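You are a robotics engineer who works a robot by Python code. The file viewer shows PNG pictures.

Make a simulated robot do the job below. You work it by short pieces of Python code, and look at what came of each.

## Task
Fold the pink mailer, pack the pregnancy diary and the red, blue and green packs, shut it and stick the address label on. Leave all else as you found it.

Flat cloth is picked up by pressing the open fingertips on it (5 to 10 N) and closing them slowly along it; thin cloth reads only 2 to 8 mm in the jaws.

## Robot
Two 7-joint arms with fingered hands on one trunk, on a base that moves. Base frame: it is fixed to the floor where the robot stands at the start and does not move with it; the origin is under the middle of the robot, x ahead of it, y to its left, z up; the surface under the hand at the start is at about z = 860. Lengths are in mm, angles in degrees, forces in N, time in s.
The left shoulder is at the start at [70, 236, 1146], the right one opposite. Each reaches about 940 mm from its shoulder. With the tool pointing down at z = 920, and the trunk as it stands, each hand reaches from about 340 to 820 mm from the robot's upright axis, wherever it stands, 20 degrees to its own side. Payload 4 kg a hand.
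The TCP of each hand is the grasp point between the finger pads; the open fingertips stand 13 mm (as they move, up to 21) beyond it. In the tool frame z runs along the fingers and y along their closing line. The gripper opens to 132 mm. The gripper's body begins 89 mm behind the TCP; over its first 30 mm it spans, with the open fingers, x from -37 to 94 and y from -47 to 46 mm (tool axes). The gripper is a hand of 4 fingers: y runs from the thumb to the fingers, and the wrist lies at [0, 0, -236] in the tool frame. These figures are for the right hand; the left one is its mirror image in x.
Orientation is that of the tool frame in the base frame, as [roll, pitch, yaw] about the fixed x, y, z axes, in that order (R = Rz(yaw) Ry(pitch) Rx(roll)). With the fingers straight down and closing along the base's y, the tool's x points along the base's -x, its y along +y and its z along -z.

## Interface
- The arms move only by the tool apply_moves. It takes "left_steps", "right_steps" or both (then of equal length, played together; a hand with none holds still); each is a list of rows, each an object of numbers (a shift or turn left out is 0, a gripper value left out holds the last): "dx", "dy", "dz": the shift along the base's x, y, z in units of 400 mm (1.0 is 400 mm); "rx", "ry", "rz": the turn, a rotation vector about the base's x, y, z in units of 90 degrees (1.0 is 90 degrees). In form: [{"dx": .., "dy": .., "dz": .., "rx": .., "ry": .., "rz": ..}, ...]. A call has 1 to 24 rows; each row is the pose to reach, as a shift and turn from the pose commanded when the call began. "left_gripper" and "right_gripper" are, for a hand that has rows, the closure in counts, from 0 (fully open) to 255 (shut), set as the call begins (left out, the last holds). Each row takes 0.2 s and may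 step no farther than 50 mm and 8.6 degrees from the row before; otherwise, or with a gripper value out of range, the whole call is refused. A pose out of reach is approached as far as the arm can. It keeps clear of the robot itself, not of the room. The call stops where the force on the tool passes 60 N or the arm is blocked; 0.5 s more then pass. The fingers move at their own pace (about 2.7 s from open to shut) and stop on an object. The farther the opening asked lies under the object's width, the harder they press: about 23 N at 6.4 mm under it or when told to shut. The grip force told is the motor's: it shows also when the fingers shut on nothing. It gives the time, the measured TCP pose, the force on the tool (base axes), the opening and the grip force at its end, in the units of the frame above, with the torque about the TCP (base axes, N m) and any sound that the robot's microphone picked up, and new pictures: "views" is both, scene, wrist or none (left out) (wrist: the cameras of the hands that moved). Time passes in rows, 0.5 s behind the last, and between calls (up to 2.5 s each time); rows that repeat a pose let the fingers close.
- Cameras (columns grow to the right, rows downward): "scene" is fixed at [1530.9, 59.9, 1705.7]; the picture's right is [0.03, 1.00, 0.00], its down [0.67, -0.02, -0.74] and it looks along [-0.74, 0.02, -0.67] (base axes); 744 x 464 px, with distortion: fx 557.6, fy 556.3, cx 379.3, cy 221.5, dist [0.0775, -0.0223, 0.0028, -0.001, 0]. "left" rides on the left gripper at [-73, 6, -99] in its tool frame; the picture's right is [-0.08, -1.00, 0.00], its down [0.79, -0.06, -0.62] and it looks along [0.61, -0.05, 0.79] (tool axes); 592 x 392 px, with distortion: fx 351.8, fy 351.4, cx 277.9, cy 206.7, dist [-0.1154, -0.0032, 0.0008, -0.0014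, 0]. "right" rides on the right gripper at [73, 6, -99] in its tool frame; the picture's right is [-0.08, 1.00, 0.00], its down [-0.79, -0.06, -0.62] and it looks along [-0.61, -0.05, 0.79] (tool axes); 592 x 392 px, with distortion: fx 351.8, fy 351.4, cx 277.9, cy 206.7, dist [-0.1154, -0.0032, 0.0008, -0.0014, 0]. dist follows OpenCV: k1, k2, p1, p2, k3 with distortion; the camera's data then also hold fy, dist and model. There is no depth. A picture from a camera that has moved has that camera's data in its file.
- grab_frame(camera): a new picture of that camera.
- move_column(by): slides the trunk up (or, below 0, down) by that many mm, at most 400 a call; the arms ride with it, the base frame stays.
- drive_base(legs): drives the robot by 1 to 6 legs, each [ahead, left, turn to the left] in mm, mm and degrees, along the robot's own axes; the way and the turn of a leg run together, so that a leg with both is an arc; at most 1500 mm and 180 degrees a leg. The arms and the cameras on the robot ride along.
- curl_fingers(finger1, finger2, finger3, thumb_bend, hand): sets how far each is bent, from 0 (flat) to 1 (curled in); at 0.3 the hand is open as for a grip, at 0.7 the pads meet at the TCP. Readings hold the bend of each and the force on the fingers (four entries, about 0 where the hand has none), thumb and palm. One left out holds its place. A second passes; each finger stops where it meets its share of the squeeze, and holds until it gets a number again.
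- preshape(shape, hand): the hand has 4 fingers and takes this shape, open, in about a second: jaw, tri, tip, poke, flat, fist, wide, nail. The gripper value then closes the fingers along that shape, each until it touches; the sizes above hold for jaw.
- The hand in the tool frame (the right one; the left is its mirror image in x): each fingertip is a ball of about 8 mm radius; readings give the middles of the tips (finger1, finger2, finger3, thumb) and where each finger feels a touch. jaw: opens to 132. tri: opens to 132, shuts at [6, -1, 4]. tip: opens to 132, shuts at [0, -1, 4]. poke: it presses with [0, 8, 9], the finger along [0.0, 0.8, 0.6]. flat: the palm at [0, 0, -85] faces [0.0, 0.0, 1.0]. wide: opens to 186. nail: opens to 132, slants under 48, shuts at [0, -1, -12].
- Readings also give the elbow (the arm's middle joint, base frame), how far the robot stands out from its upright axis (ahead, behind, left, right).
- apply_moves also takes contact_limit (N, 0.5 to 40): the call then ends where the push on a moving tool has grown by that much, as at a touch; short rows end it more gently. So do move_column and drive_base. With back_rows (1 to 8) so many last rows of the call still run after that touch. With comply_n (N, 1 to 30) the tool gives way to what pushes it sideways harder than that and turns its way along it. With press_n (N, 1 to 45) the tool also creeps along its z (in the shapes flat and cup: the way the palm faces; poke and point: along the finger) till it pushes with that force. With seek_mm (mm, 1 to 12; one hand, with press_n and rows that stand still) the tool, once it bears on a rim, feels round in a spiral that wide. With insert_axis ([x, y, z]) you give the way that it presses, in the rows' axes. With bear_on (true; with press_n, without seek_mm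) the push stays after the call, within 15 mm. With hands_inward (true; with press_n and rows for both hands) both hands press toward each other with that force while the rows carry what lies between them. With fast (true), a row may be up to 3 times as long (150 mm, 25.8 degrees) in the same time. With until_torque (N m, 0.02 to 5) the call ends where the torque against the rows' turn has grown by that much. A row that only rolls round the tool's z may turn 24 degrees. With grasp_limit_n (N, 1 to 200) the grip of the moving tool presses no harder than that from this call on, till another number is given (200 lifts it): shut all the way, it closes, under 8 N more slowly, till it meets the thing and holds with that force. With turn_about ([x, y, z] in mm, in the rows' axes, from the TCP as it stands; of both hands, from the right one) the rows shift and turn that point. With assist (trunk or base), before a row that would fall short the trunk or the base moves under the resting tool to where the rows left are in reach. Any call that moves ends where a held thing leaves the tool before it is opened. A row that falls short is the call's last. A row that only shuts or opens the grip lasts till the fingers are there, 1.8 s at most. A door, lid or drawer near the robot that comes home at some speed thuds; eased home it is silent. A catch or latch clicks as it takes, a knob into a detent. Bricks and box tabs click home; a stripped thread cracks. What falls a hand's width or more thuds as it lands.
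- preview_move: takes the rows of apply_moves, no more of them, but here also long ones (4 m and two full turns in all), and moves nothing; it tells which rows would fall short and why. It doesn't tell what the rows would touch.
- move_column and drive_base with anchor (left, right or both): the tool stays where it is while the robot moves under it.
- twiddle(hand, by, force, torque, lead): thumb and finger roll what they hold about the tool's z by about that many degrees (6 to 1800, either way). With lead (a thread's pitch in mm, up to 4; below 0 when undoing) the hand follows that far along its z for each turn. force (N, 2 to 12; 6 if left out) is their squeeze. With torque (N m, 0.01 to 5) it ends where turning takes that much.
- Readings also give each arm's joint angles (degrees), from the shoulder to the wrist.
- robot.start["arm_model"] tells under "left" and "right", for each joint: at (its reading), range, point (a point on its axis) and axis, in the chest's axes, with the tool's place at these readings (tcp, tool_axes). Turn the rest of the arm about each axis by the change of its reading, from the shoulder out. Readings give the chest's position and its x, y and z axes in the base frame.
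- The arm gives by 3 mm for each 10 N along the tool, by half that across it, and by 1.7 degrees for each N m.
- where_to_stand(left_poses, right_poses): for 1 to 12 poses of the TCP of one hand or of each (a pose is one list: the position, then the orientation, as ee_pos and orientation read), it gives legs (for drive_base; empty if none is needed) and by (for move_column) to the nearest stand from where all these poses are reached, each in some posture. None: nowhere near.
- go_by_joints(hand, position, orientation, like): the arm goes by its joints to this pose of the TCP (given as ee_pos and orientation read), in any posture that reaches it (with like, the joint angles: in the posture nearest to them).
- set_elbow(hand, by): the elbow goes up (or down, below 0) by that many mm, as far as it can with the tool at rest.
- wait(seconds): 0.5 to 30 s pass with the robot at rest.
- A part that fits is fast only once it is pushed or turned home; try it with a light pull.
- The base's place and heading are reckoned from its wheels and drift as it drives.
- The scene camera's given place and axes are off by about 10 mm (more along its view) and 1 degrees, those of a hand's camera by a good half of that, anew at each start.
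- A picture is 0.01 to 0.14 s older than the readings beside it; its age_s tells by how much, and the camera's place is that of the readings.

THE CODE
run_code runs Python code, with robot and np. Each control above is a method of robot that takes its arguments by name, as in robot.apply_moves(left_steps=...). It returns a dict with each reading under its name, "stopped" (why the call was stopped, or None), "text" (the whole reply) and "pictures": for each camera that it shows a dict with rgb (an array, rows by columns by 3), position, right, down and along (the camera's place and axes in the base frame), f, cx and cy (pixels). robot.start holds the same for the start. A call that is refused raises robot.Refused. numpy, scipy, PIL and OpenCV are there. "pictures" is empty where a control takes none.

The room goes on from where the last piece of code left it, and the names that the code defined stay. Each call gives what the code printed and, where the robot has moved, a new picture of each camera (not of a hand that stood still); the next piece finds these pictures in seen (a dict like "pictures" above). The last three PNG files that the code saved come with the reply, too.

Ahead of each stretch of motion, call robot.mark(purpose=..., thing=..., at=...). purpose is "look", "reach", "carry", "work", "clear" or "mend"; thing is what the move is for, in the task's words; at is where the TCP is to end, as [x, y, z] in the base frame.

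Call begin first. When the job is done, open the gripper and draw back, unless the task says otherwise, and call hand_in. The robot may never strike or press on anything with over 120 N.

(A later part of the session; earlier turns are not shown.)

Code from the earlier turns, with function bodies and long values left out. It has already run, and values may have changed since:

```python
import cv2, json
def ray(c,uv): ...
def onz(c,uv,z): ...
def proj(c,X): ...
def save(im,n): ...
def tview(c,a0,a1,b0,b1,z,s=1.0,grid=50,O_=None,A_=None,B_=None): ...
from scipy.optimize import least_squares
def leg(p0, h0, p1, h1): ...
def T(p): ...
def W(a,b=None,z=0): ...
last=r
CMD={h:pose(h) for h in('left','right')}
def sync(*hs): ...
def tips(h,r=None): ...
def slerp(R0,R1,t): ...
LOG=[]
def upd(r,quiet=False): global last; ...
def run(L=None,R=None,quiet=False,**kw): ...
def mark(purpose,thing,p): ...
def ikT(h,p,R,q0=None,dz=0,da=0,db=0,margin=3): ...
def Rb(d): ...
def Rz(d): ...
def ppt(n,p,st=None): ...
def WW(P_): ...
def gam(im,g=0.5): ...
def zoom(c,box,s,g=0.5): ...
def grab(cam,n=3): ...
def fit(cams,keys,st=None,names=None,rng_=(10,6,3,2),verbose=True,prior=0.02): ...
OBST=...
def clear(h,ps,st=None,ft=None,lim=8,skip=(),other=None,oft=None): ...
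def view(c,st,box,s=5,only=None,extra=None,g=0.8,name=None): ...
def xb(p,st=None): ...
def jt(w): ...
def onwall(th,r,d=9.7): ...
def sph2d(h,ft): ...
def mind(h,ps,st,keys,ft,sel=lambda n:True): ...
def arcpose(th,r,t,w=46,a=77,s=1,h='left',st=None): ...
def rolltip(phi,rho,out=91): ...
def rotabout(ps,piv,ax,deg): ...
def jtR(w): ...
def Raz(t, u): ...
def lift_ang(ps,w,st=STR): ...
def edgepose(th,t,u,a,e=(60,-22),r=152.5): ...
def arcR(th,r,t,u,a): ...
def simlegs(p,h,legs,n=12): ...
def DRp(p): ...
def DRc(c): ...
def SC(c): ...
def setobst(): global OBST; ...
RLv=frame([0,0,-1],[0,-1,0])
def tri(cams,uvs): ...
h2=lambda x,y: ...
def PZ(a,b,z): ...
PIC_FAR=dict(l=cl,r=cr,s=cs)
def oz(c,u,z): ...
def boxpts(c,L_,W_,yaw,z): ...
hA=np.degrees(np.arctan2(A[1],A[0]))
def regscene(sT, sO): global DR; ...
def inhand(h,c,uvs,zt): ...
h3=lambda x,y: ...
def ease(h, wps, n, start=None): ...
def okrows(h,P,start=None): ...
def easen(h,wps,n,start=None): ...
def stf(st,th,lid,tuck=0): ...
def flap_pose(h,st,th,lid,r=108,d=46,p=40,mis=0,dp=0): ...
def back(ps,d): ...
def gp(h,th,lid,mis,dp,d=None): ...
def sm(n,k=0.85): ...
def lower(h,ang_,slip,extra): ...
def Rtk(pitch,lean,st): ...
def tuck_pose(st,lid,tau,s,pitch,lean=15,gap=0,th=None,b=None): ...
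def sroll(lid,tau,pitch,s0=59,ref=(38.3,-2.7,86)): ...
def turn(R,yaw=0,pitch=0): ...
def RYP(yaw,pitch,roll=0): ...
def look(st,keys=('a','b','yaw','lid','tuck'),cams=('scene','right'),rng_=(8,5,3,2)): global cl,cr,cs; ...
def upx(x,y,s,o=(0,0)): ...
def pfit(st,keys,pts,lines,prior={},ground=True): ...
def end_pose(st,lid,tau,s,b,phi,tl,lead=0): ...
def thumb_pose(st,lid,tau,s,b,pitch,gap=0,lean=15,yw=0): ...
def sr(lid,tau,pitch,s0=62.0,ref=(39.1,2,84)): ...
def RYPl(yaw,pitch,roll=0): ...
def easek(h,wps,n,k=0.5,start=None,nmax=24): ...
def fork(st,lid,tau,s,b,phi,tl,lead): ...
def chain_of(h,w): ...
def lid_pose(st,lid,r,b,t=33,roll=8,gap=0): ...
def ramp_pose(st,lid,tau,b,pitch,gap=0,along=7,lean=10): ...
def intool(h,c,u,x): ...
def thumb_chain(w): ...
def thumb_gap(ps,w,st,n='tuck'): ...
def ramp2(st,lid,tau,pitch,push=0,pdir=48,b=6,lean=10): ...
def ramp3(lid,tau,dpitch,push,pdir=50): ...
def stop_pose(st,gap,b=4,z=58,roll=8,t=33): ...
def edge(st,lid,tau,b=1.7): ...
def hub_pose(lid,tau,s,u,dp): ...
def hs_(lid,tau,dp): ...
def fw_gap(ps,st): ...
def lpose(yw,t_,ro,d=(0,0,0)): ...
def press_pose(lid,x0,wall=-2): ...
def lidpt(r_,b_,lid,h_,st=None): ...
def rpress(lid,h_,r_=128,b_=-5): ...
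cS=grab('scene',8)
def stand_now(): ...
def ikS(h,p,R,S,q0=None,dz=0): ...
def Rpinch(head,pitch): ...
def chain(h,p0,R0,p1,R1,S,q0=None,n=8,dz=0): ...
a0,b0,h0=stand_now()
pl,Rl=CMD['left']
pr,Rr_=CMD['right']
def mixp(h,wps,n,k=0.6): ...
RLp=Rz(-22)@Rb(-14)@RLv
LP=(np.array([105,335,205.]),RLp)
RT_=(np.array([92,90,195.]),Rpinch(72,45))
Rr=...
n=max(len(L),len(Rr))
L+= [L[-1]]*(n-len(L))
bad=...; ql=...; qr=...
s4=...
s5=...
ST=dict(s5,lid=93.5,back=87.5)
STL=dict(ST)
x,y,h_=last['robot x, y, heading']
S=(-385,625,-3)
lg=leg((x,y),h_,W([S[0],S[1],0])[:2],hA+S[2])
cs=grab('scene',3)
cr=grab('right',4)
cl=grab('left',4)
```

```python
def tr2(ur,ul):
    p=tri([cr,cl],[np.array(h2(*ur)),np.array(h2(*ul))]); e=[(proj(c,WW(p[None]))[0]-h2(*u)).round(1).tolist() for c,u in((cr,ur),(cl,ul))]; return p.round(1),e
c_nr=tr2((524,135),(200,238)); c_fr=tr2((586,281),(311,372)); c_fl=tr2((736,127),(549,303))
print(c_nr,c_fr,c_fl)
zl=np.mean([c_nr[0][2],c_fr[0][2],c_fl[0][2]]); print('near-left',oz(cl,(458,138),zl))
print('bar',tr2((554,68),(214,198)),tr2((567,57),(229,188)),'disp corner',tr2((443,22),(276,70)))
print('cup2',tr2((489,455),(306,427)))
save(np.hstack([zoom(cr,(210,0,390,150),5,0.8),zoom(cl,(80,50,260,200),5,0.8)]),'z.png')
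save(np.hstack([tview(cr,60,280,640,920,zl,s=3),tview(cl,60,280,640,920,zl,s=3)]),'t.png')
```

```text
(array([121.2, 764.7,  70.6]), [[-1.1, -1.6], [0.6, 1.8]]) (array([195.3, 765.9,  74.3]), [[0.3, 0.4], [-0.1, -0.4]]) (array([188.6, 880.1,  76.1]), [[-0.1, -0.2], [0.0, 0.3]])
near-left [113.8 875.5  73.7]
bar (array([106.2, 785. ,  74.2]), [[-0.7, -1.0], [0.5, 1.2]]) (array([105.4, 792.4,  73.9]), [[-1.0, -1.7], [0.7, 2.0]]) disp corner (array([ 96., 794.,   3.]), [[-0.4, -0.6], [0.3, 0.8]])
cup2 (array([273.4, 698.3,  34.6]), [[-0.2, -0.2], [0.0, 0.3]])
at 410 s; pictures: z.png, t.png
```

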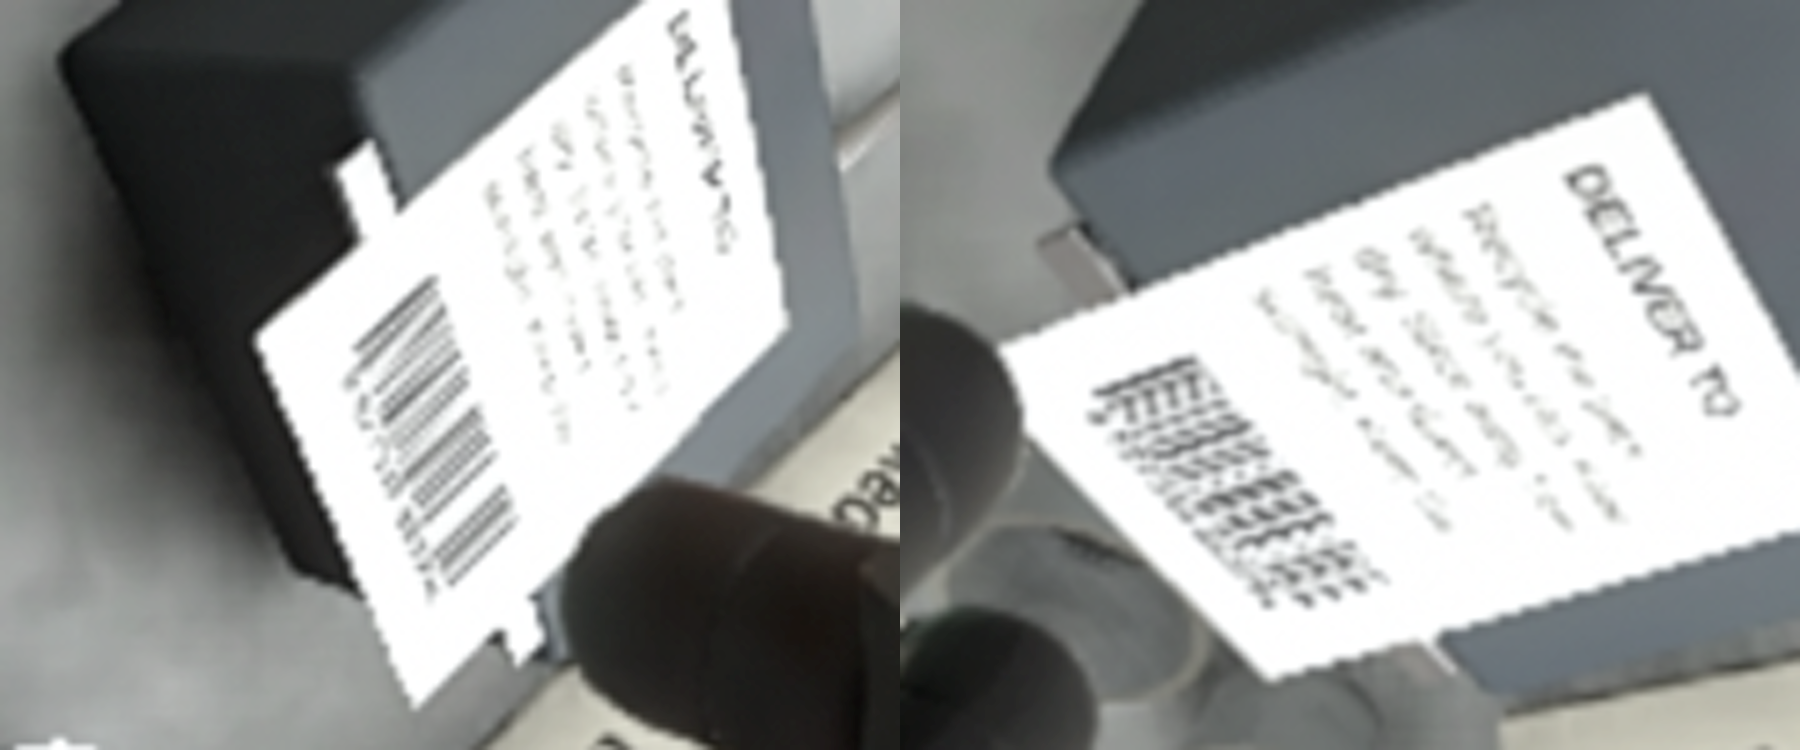

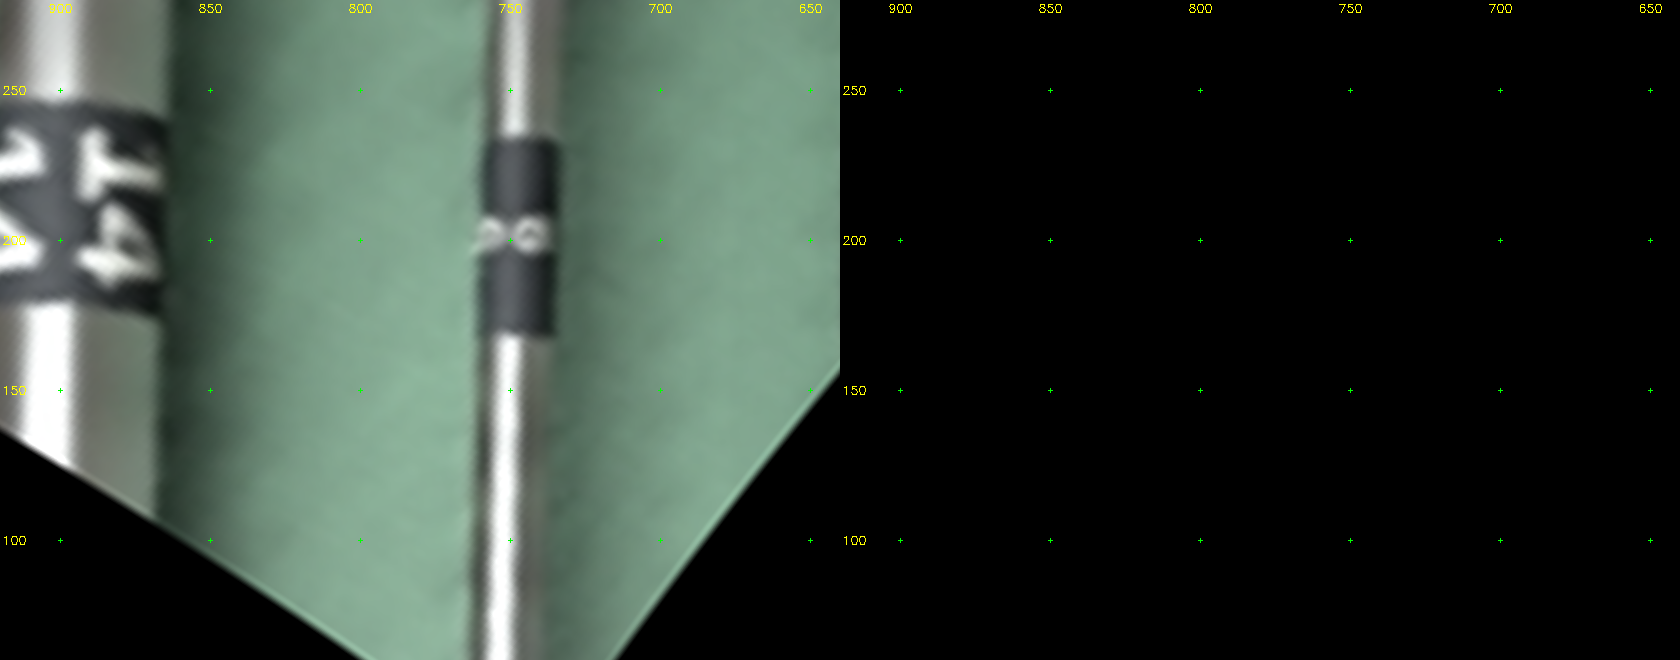

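```python
obs=[(cr,h2(*u)) for u in[(400,325),(420,305),(445,299),(470,312),(481,345),(470,380),(450,405)]]+[(cl,upx(x,y,5,(80,50))) for x,y in[(130,525),(230,560),(290,620),(295,670),(250,703),(70,560)]]
def rimfit(obs,x0):
    def res(x):
        o=[]
        for c,u in obs:
            p=T(onz(c,np.array(u,float),860+x[2])[0]); o.append(np.hypot(p[0]-x[0],p[1]-x[1])-x[3])
        return np.array(o)
    s=least_squares(res,x0); return s.x.round(1),s.fun.round(1)
print(rimfit(obs,[190,697,40,22]))
print(rimfit(obs[:7]+[(PIC_FAR['r'],upx(x,y,2.5)) for x,y in[(557,637),(685,637),(620,592),(620,682),(575,607),(667,668)]],[190,697,40,22]))
zl=74.5
LBc=np.array([oz(cr,(524,135),zl),oz(cr,(586,281),zl),oz(cr,(736,127),zl),oz(cl,(458,138),zl),oz(cl,(311,372),zl),oz(cl,(549,303),zl)]); print(LBc)
print('bar',oz(cr,(554,68),zl-0.5),oz(cr,(567,57),zl-0.5),oz(cr,upx(520,665,5,(210,0))*2+0.5,zl-0.5))
```

```text
(array([200. , 701.4,  37. ,  26.2]), array([ 0.4,  1.5,  1.1, -0.1, -0.4, -0.6,  1. ,  1.1, -0.7, -0.9, -0. ,  0.7, -2.9]))
(array([204. , 702.3,  30.9,  27.6]), array([-1.5,  0.2,  0.4,  0. ,  0.4,  0.1,  1.2,  0.4,  0.2,  1.1, -0.5, -0.4, -1.5]))
[[120.5 762.4  74.5]
 [194.5 765.5  74.5]
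 [190.4 882.3  74.5]
 [113.4 875.8  74.5]
 [195.6 765.8  74.5]
 [189.6 879.6  74.5]]
bar [107.2 785.4  74. ] [106.9 792.7  74. ] [206.6 790.7  74. ]
at 410 s; pictures: none, as the robot has not moved
```

```python
d=ray(cS,upx(330,84,4,(440,70)))[0]; p=np.array(cS['position'])
for z in(250,265,280): print('board top-left',T(p+d*((860+z-p[2])/d[2])).round(0))
print('board bottom-left',T(onz(cS,upx(28,541,4,(440,70)),861)[0]).round(0),'base plate corner',oz(cr,(345,535),2))
OBST['cup']=([172,672,0],[302,730,42]); OBST['disp']=([92,794,0],[222,915,73]); OBST['rack']=([-60,430,0],[160,713,30])
OBST['board']=([195,420,0],[640,600,265]); OBST['bplate']=([190,600,0],[640,645,5]); OBST.pop('label',None)
RG=Rpinch(79,28); PG=np.array([157.5,776.5,76.5]); hd=np.array([np.cos(np.radians(79)),np.sin(np.radians(79)),0])
PRE=(PG-hd*33+[0,0,5],RG)
Rr=easek('right',[(np.array([128,708,130.]),slerp(CMD['right'][1],RG,0.7)),PRE],10,0.8)
FTR=np.array(last['right_fingertips']); qr=None
for ps in Rr+[(PG,RG)]:
    qr,e,_,pt=ikT('right',*ps,q0=qr); print(ps[0].round(0),np.round(qr).astype(int).tolist(),clear('right',ps,ST,ft=FTR,lim=25))
```

```text
board top-left [174. 609. 250.]
board top-left [196. 591. 265.]
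board top-left [218. 573. 280.]
board bottom-left [197. 439.   1.] base plate corner [273.1 619.2   2. ]
[ 92. 666. 192.] [96, 39, -98, 123, -39, -5, 97] 
[ 96. 670. 186.] [94, 38, -99, 122, -37, -5, 95] 
[102. 678. 175.] [92, 38, -99, 120, -34, -5, 91] 
[112. 689. 158.] [88, 37, -100, 116, -29, -5, 85] 
[123. 703. 138.] [83, 36, -101, 112, -23, -2, 79] 
[134. 717. 118.] [80, 34, -102, 107, -19, 0, 75] 
[141. 729. 102.] [77, 31, -102, 103, -16, 2, 72] board/box:17.7
[147. 737.  90.] [76, 30, -103, 100, -14, 3, 70] board/box:14.2 rack/thumb:16.8 cup/thumb:23.4
[150. 742.  84.] [75, 29, -103, 98, -13, 4, 69] rack/thumb:10.7 board/box:10.9 cup/thumb:18.0 cup/thumb.tip:19.6 rack/thumb.tip:25.0
[151. 744.  81.] [74, 28, -103, 97, -12, 4, 69] rack/thumb:8.4 board/box:9.5 cup/thumb:15.8 cup/thumb.tip:17.2 rack/thumb.tip:24.1
[158. 776.  76.] [73, 23, -102, 93, -12, 4, 70] rack/thumb:7.8 cup/thumb:12.4 disp/f1.tip:14.5 disp/f3.tip:14.7 disp/f2.tip:15.2 disp/thumb.tip:17.3 disp/f1:23.3 disp/f3:23.8 disp/f2:24.2 disp/thumb:24.8
at 410 s; pictures: none, as the robot has not moved
```

```python
mark('reach','address label',PG)
r=run(R=Rr)
cr=grab('right',4); cl=grab('left',4)
LAB=np.array([[120.5,761.8,zl],[195.3,765.9,zl],[189.0,880,zl],[113.8,875.7,zl]])
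def ov(c,P,s=2,g=0.85,closed=True):
    im=gam(cv2.resize(c['rgb'],None,fx=s,fy=s,interpolation=cv2.INTER_CUBIC),g).copy()
    Q=np.vstack([np.linspace(P[i],P[(i+1)%len(P)],10) for i in range(len(P) if closed else len(P)-1)]); uv=(proj(c,WW(Q))+0.5)*s-0.5
    for i in range(len(uv)-1):
        if uv[i,0]>-999 and uv[i+1,0]>-999: cv2.line(im,tuple(np.int32(uv[i]*8)),tuple(np.int32(uv[i+1]*8)),(255,0,0),1,cv2.LINE_AA,3)
    return im
save(ov(cr,LAB),'r.png'); save(ov(cl,LAB),'l.png'); print(tips('right').round(1))
```

```text
t=411.9 stopped: None {"right joints allow a turn about the tool's z of": [140.0, -260.0]}
  L p [103.  910.1 203.6] z [0.22, -0.09, -0.97] y [-0.37, -0.93, 0.0] F [ 1.3 -0.1 -0.2] w 111.0 g 0.1 ff [0.0, 0.0, 0.0, 0.1, 0.0, 0.0] q [130, 67, -118, 128, -77, 8, 41]
  R p [150.1 744.1  82.8] z [0.17, 0.87, -0.47] y [0.09, 0.46, 0.88] F [-0.1  0.3  0.8] w 33.5 g 0.0 ff [0.0, 0.0, 0.0, 0.0, 0.1, 0.0] q [75, 29, -103, 98, -12, 4, 69]
[[130.5 763.5 102.6]
 [152.9 760.  103. ]
 [176.  756.2 102. ]
 [148.5 734.8  56.8]]
at 412 s; pictures: scene, right, r.png, l.png
```

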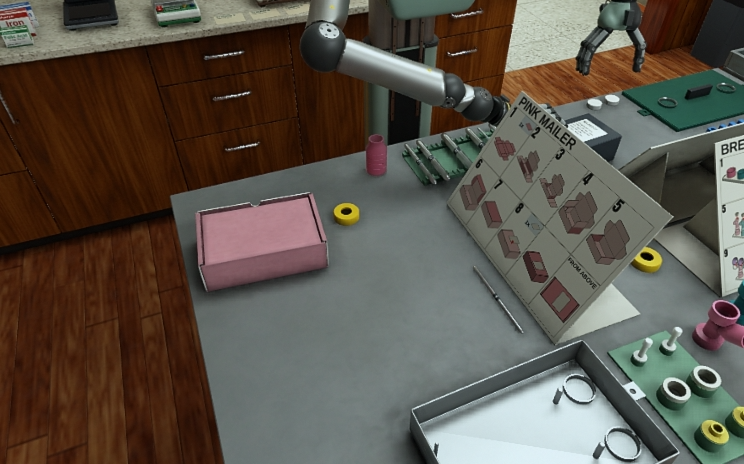

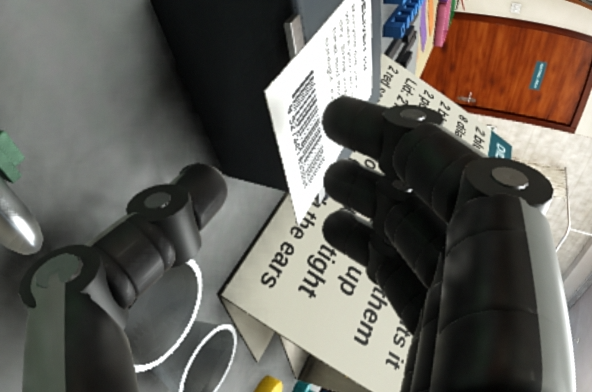

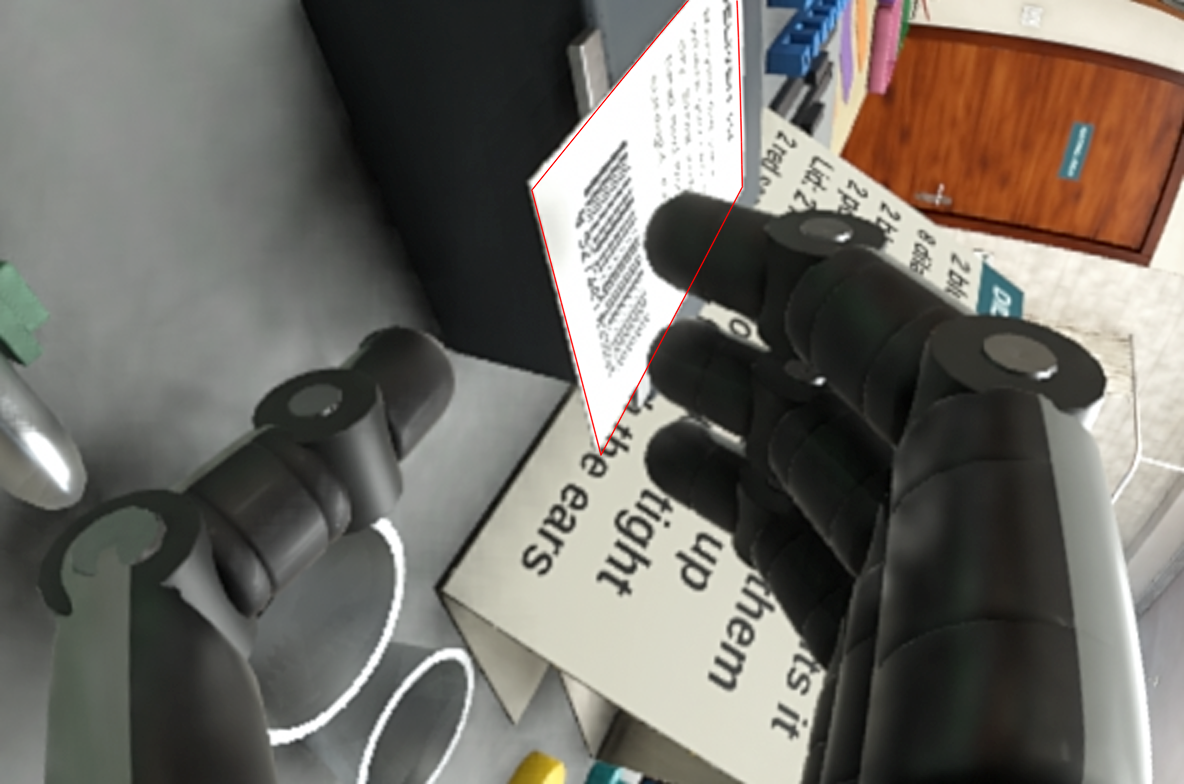

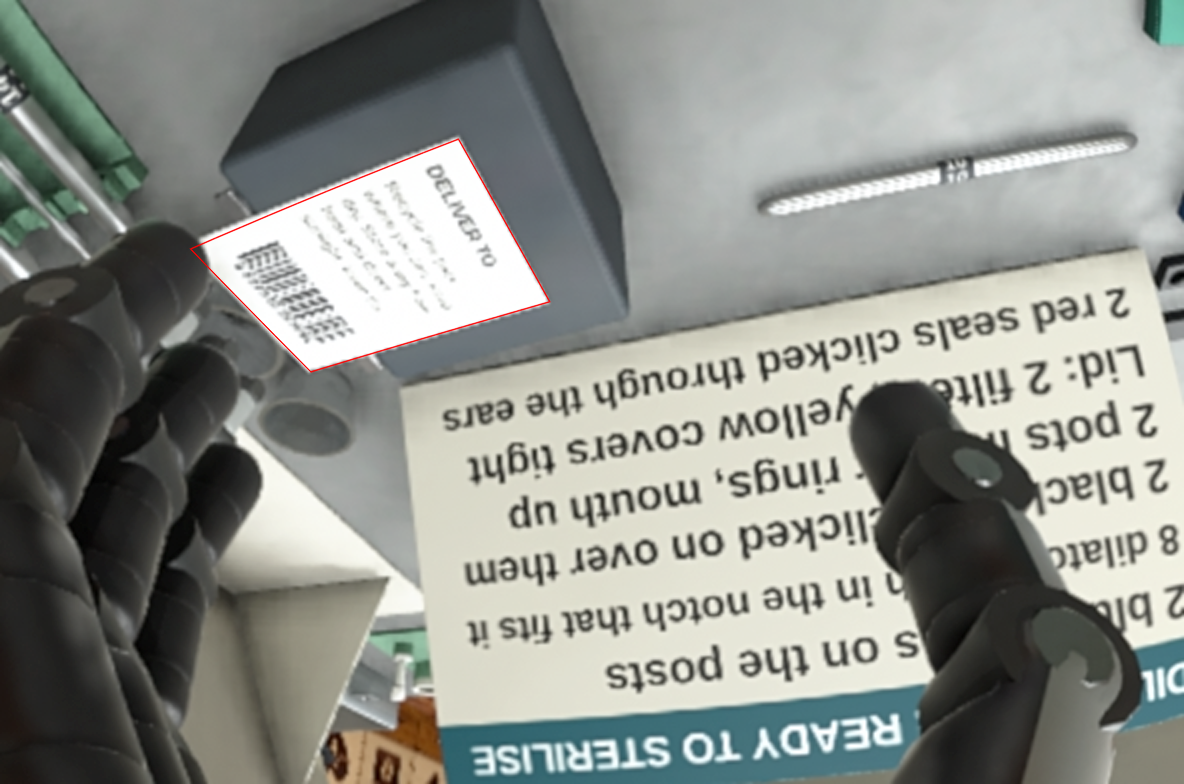

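```python
PG=np.array([157.5,777.0,76.0])
Rr=easek('right',[(PG-hd*14+[0,0,0.5],RG),(PG,RG)],6,0.7)
mark('reach','address label',PG)
r=run(R=Rr,right_gripper=int(255*(1-26/186)),contact_limit=4)
if not r['stopped']:
    r=run(R=[(PG,RG)],right_gripper=255,grasp_limit_n=10)
cr=grab('right',4); cl=grab('left',4)
save(ov(cr,LAB),'r.png'); save(ov(cl,LAB),'l.png'); print(tips('right').round(1),last['right_fingertips'],last['right_touch'])
```

```text
t=413.8 stopped: None {"right joints allow a turn about the tool's z of": [150.0, -270.0]}
  L p [102.9 910.  203.6] z [0.22, -0.09, -0.97] y [-0.37, -0.93, 0.0] F [ 0.9  0.6 -0.3] w 111.0 g 0.0 ff [0.1, 0.1, 0.0, 0.0, 0.0, 0.1] q [130, 67, -118, 128, -77, 8, 41]
  R p [156.5 775.8  75.7] z [0.17, 0.87, -0.47] y [0.09, 0.46, 0.88] F [0.8 1.1 0.1] w 25.9 g 0.0 ff [0.0, 0.0, 0.1, 0.0, 0.0, 0.1] q [73, 24, -102, 94, -13, 3, 69]
t=415.7 stopped: None {'left_mean force': [-0.12, -0.13, 0.29], 'right_mean force': [-0.06, 0.07, 1.09], 'right_touch': [[22.8, 3.0, 8.5], [-0.3, 4.1, 8.1], [-22.3, 4.2, 8.1], [-0.6, -1.3, -0.1]], "right joints allow a turn about the tool's z of": [150.0, -270.0]}
  L p [102.8 910.  203.6] z [0.22, -0.09, -0.97] y [-0.37, -0.93, 0.0] F [1. 0. 0.] w 111.0 g 0.1 ff [0.1, 0.1, 0.0, 0.0, 0.0, 0.1] q [130, 67, -118, 128, -77, 8, 41]
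  R p [156.5 776.1  76.3] z [0.17, 0.87, -0.47] y [0.09, 0.46, 0.88] F [-0.4  0.4  3.2] w 0.0 g 10.0 ff [2.1, 3.6, 4.0, 0.0, 3.9, 0.0] q [73, 24, -102, 94, -13, 3, 69]
[[135.6 789.4  82.5]
 [157.8 784.3  81.8]
 [180.2 780.3  82.2]
 [156.6 776.3  68.8]] [[23.0, 9.8, 5.1], [0.2, 8.7, 4.8], [-22.5, 9.2, 4.9], [-0.1, -6.5, 3.7]] [[22.8, 3.0, 8.5], [-0.3, 4.1, 8.1], [-22.3, 4.2, 8.1], [-0.6, -1.3, -0.1]]
at 416 s; pictures: scene, right, r.png, l.png
```

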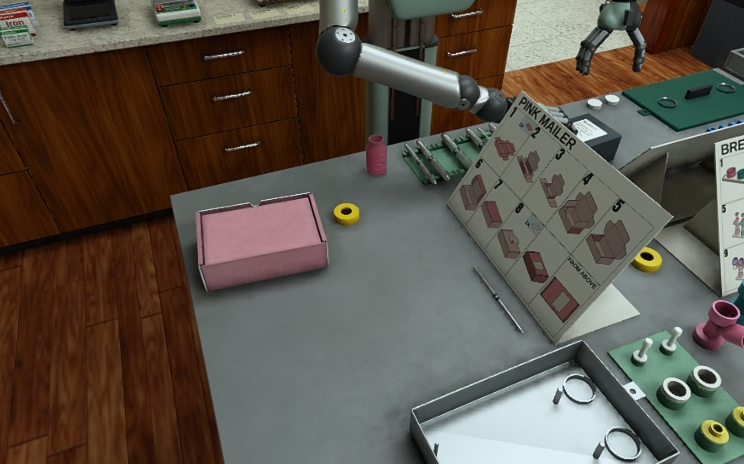

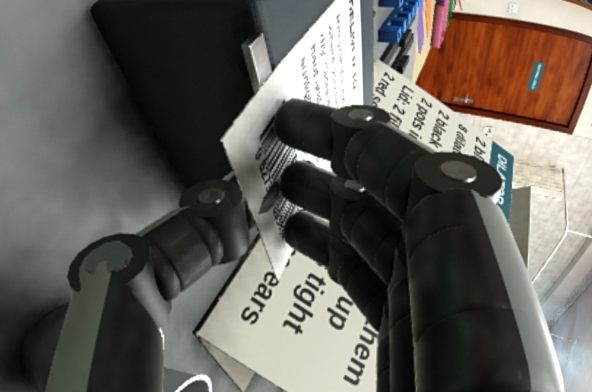

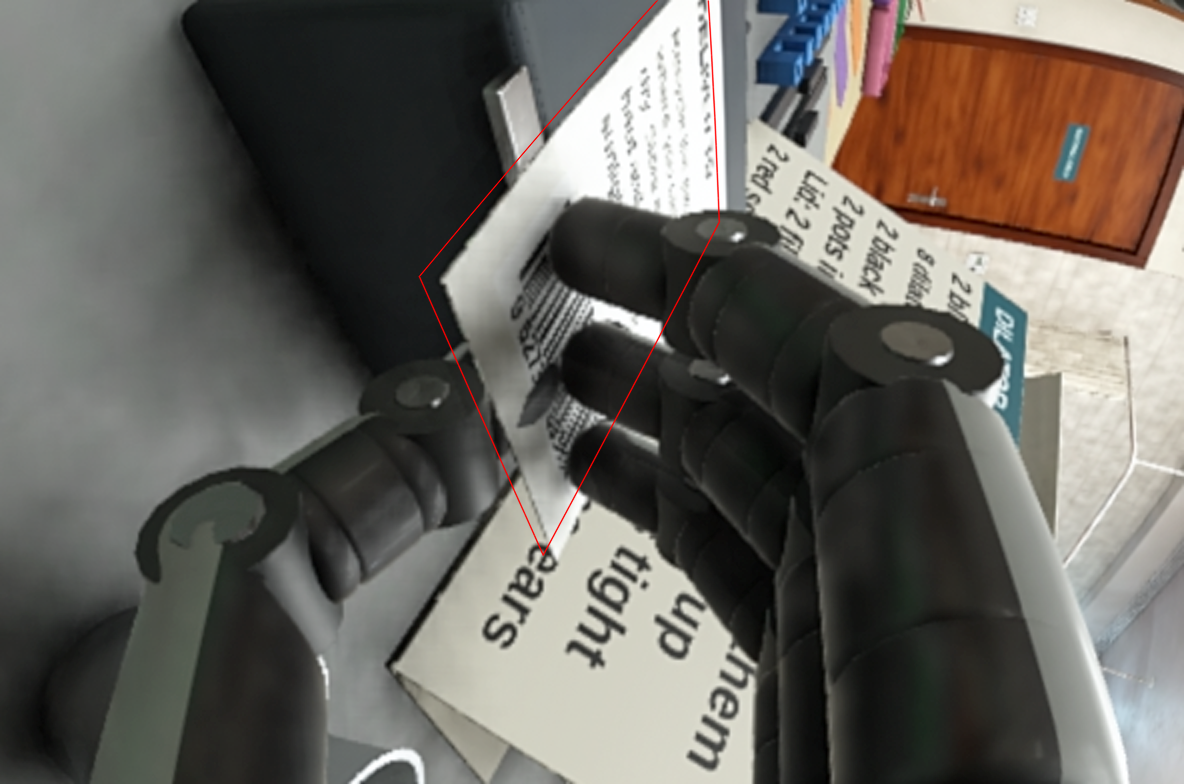

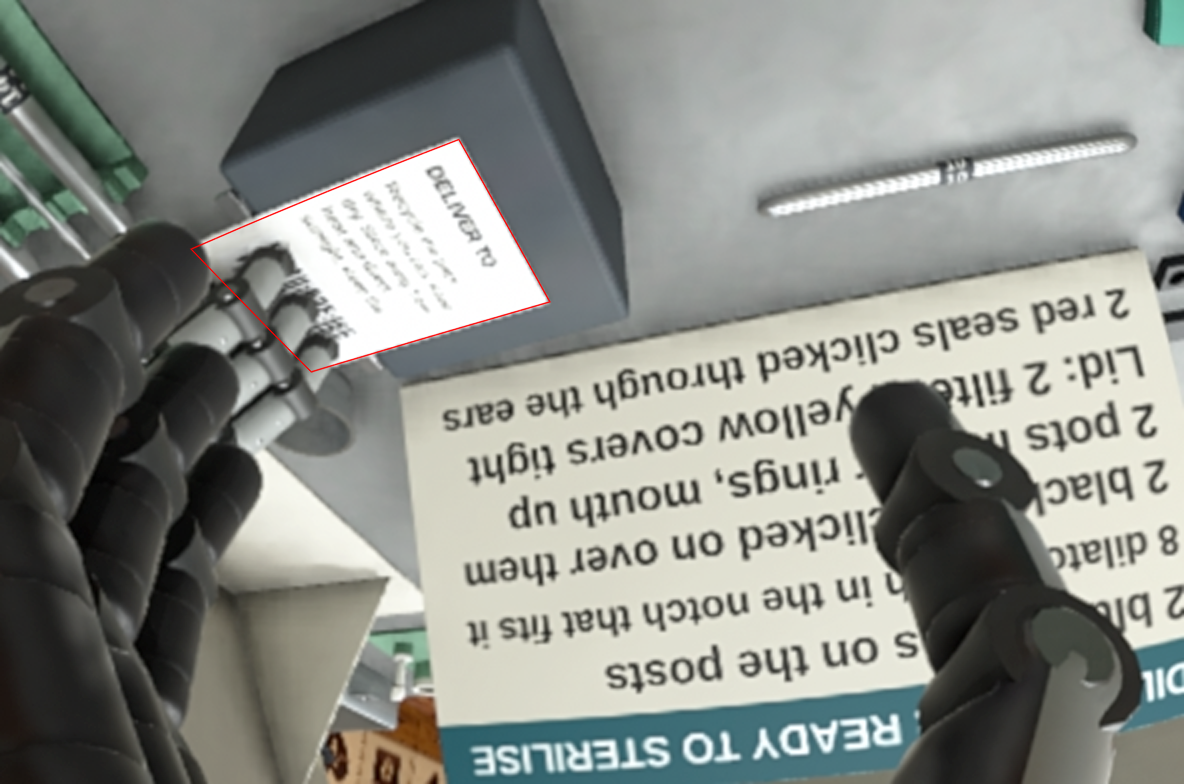

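```python
ul=np.array([np.cos(np.radians(93.4)),np.sin(np.radians(93.4)),0]); Rr=[]
for s in sm(10,0.6):
    t_=np.radians(27*s); Rr.append((PG+ul*98*(1-np.cos(t_))*0.8+[0,0,98*np.sin(t_)],RG))
mark('work','address label: peel it off the dispenser',Rr[-1][0])
r=run(R=Rr,contact_limit=12)
cr=grab('right',4); cl=grab('left',4)
save(ov(cr,LAB),'r.png'); save(ov(cl,LAB),'l.png'); print(tips('right').round(1),last['right_fingertips'],last.get('right_touch'))
```

```text
t=417.6 stopped: stopped in row 6 (right hand): the force on the tool changed by as much as was asked; the commanded pose now lies on the row's line, as far along as the tool got {'right_touch': [None, [0.5, -1.9, 4.8], [-22.2, -3.7, 5.5], [3.1, -11.2, 13.3]], "right joints allow a turn about the tool's z of": [150.0, -270.0], 'stopped in row 6 (right hand)': "the force on the tool changed by as much as was asked; the commanded pose now lies on the row's line, as far along as the tool got"}
  L p [103.8 909.7 205.1] z [0.22, -0.09, -0.97] y [-0.37, -0.93, 0.0] F [-0.2 -0.5  0.3] w 111.0 g 0.0 ff [0.1, 0.0, 0.0, 0.0, 0.0, 0.0] q [130, 67, -119, 128, -77, 8, 41]
  R p [157.1 779.5  90.5] z [0.17, 0.86, -0.47] y [0.09, 0.46, 0.88] F [-0.6  0.  -8.2] w 0.0 g 9.7 ff [0.1, 1.8, 0.5, 0.0, 10.3, 0.0] q [74, 24, -101, 95, -14, 2, 70]
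[[135.4 788.7  93.3]
 [158.2 785.2  93.5]
 [181.1 779.   92.3]
 [157.7 778.6  78.1]] [[23.1, 4.8, 3.0], [0.0, 5.4, 3.8], [-23.6, 3.5, 2.8], [-0.7, -11.3, 5.2]] [None, [0.5, -1.9, 4.8], [-22.2, -3.7, 5.5], [3.1, -11.2, 13.3]]
at 418 s; pictures: scene, right, r.png, l.png
```

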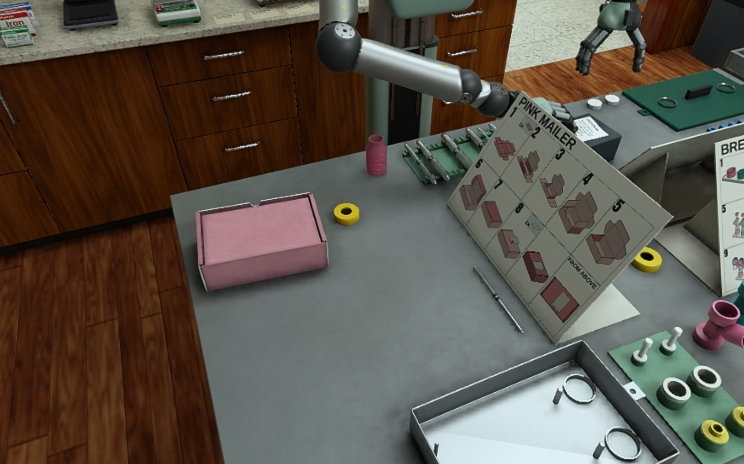

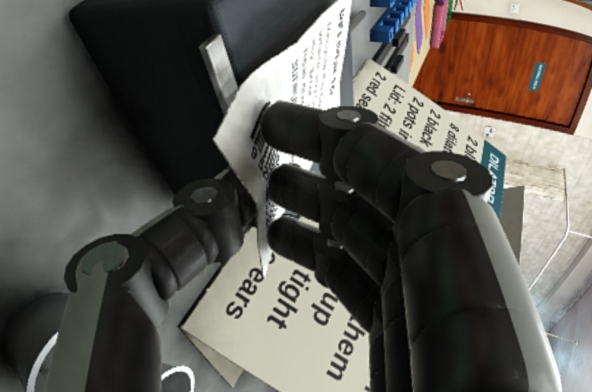

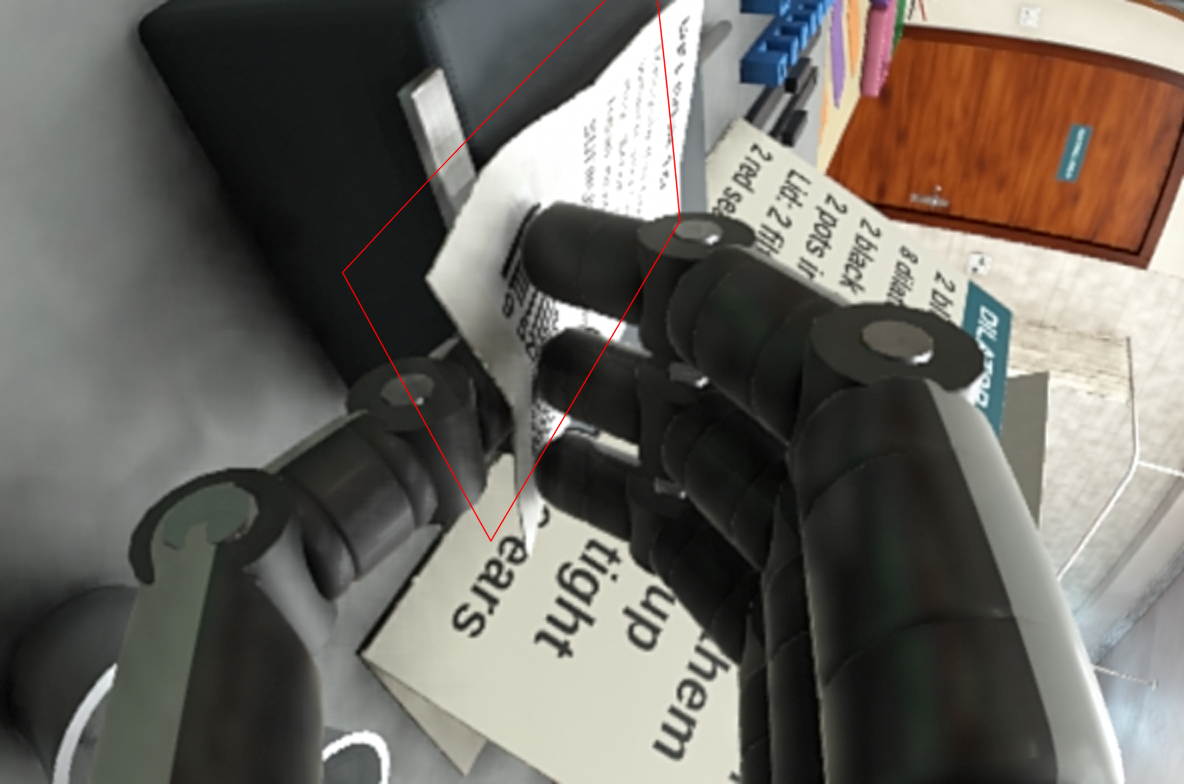

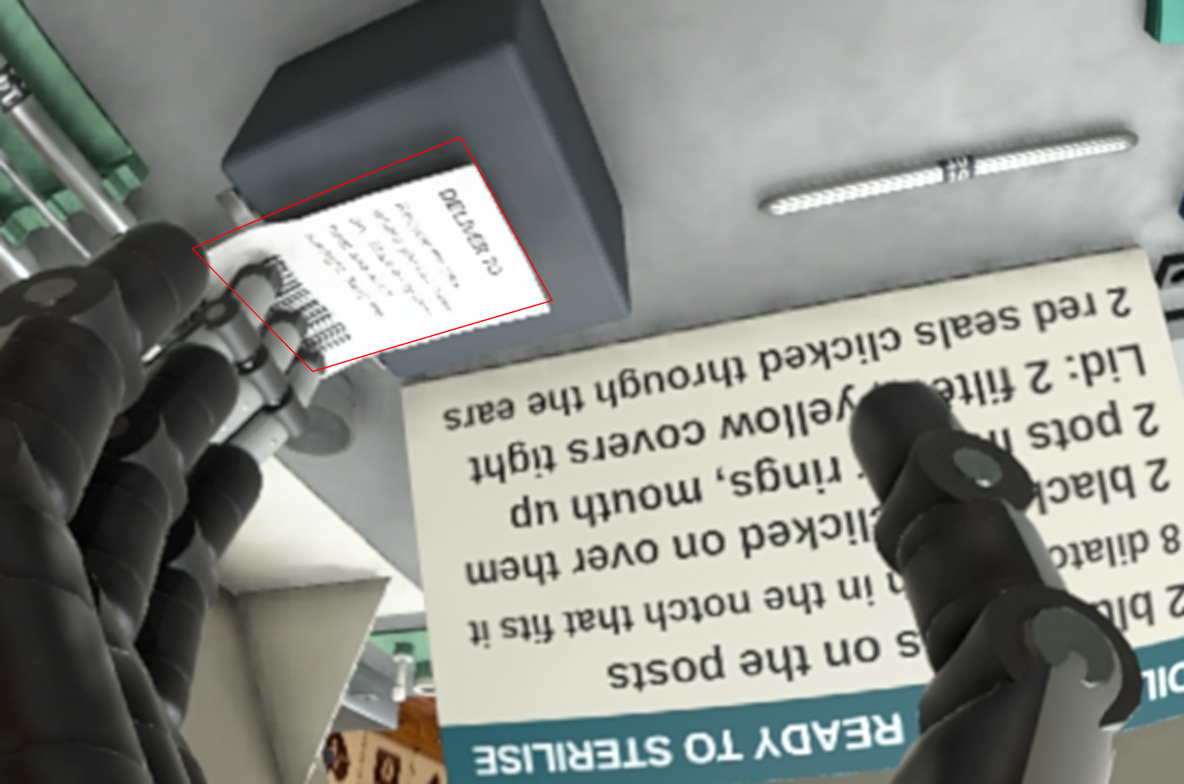

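```python
cr=grab('right',8); cl=grab('left',8); cs=grab('scene',8)
save(zoom(cl,(80,60,300,210),7,1.6),'l.png'); save(zoom(cr,(170,0,380,300),5,0.8),'r.png'); save(zoom(cs,(540,95,630,165),12,1.0),'s.png')
print(last['text'])
for l in LOG[-4:]: print(l['t'],l['right_ft_force'],l['right_moment'],l['right_finger forces'])
```

```text
t: 417.6
left_ee_pos: [277.0, 652.9, 1065.1]
left_orientation: [180.0, -13.9, -0.9]
left_ft_force: [0.0, -0.5, 0.3]
left_moment: [0.0, 0.02, 0.03]
left_grip_width: 111.0
left_grip_force: 0.0
left_shape: jaw
left_bend: [0.36, 0.36, 0.36, 0.37]
left_finger forces: [0.1, 0.0, 0.0, 0.0, 0.0, 0.0]
left_fingertips: [[-23.2, 63.7, 6.3], [0.0, 62.8, 5.8], [23.5, 63.0, 5.1], [0.2, -65.0, 3.9]]
left_joint angles: [129.5, 66.7, -118.6, 127.7, -76.6, 7.5, 41.0]
left_elbow: [-47.0, 795.2, 1372.7]
right_ee_pos: [373.6, 550.6, 950.5]
right_orientation: [118.2, 0.1, -170.0]
right_ft_force: [-0.6, -0.2, -8.2]
right_moment: [-0.11, -0.07, -0.01]
right_grip_width: 0.0
right_grip_force: 9.7
right_shape: wide
right_bend: [0.72, 0.72, 0.73, 0.7]
right_finger forces: [0.1, 1.8, 0.5, 0.0, 10.3, 0.0]
right_fingertips: [[23.1, 4.8, 3.0], [0.0, 5.4, 3.8], [-23.6, 3.5, 2.8], [-0.7, -11.3, 5.2]]
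right_touch: [-, [0.5, -1.9, 4.8], [-22.2, -3.7, 5.5], [3.1, -11.2, 13.3]]
right_joint angles: [74.5, 23.7, -101.3, 95.3, -13.7, 2.1, 70.5]
right_elbow: [401.3, 6.4, 1187.3]
right joints allow a turn about the tool's z of: [150.0, -270.0]
trunk travel left (down, up): [-760.0, 180.0]
robot x, y, heading: [-74.5, 215.1, 18.1]
stands out: [563.0, 288.0, 622.0, 417.0]
chest position: [-70.8, 220.0, 1280.7]
chest axes: [[0.9512, 0.3085, -0.0042], [-0.3085, 0.9512, -0.0014], [0.0035, 0.0026, 1.0]]
stopped in row 6 (right hand): the force on the tool changed by as much as was asked; the commanded pose now lies on the row's line, as far along as the tool got
411.9 [-0.2, 0.2, 0.8] [0.01, -0.01, 0.03] [0.0, 0.0, 0.0, 0.0, 0.1, 0.0]
413.8 [0.4, 1.3, 0.1] [0.04, 0.02, -0.03] [0.0, 0.0, 0.1, 0.0, 0.0, 0.1]
415.7 [-0.5, 0.2, 3.2] [0.11, -0.06, -0.02] [2.1, 3.6, 4.0, 0.0, 3.9, 0.0]
417.6 [-0.6, -0.2, -8.2] [-0.11, -0.07, -0.01] [0.1, 1.8, 0.5, 0.0, 10.3, 0.0]
at 418 s; pictures: l.png, r.png, s.png
```

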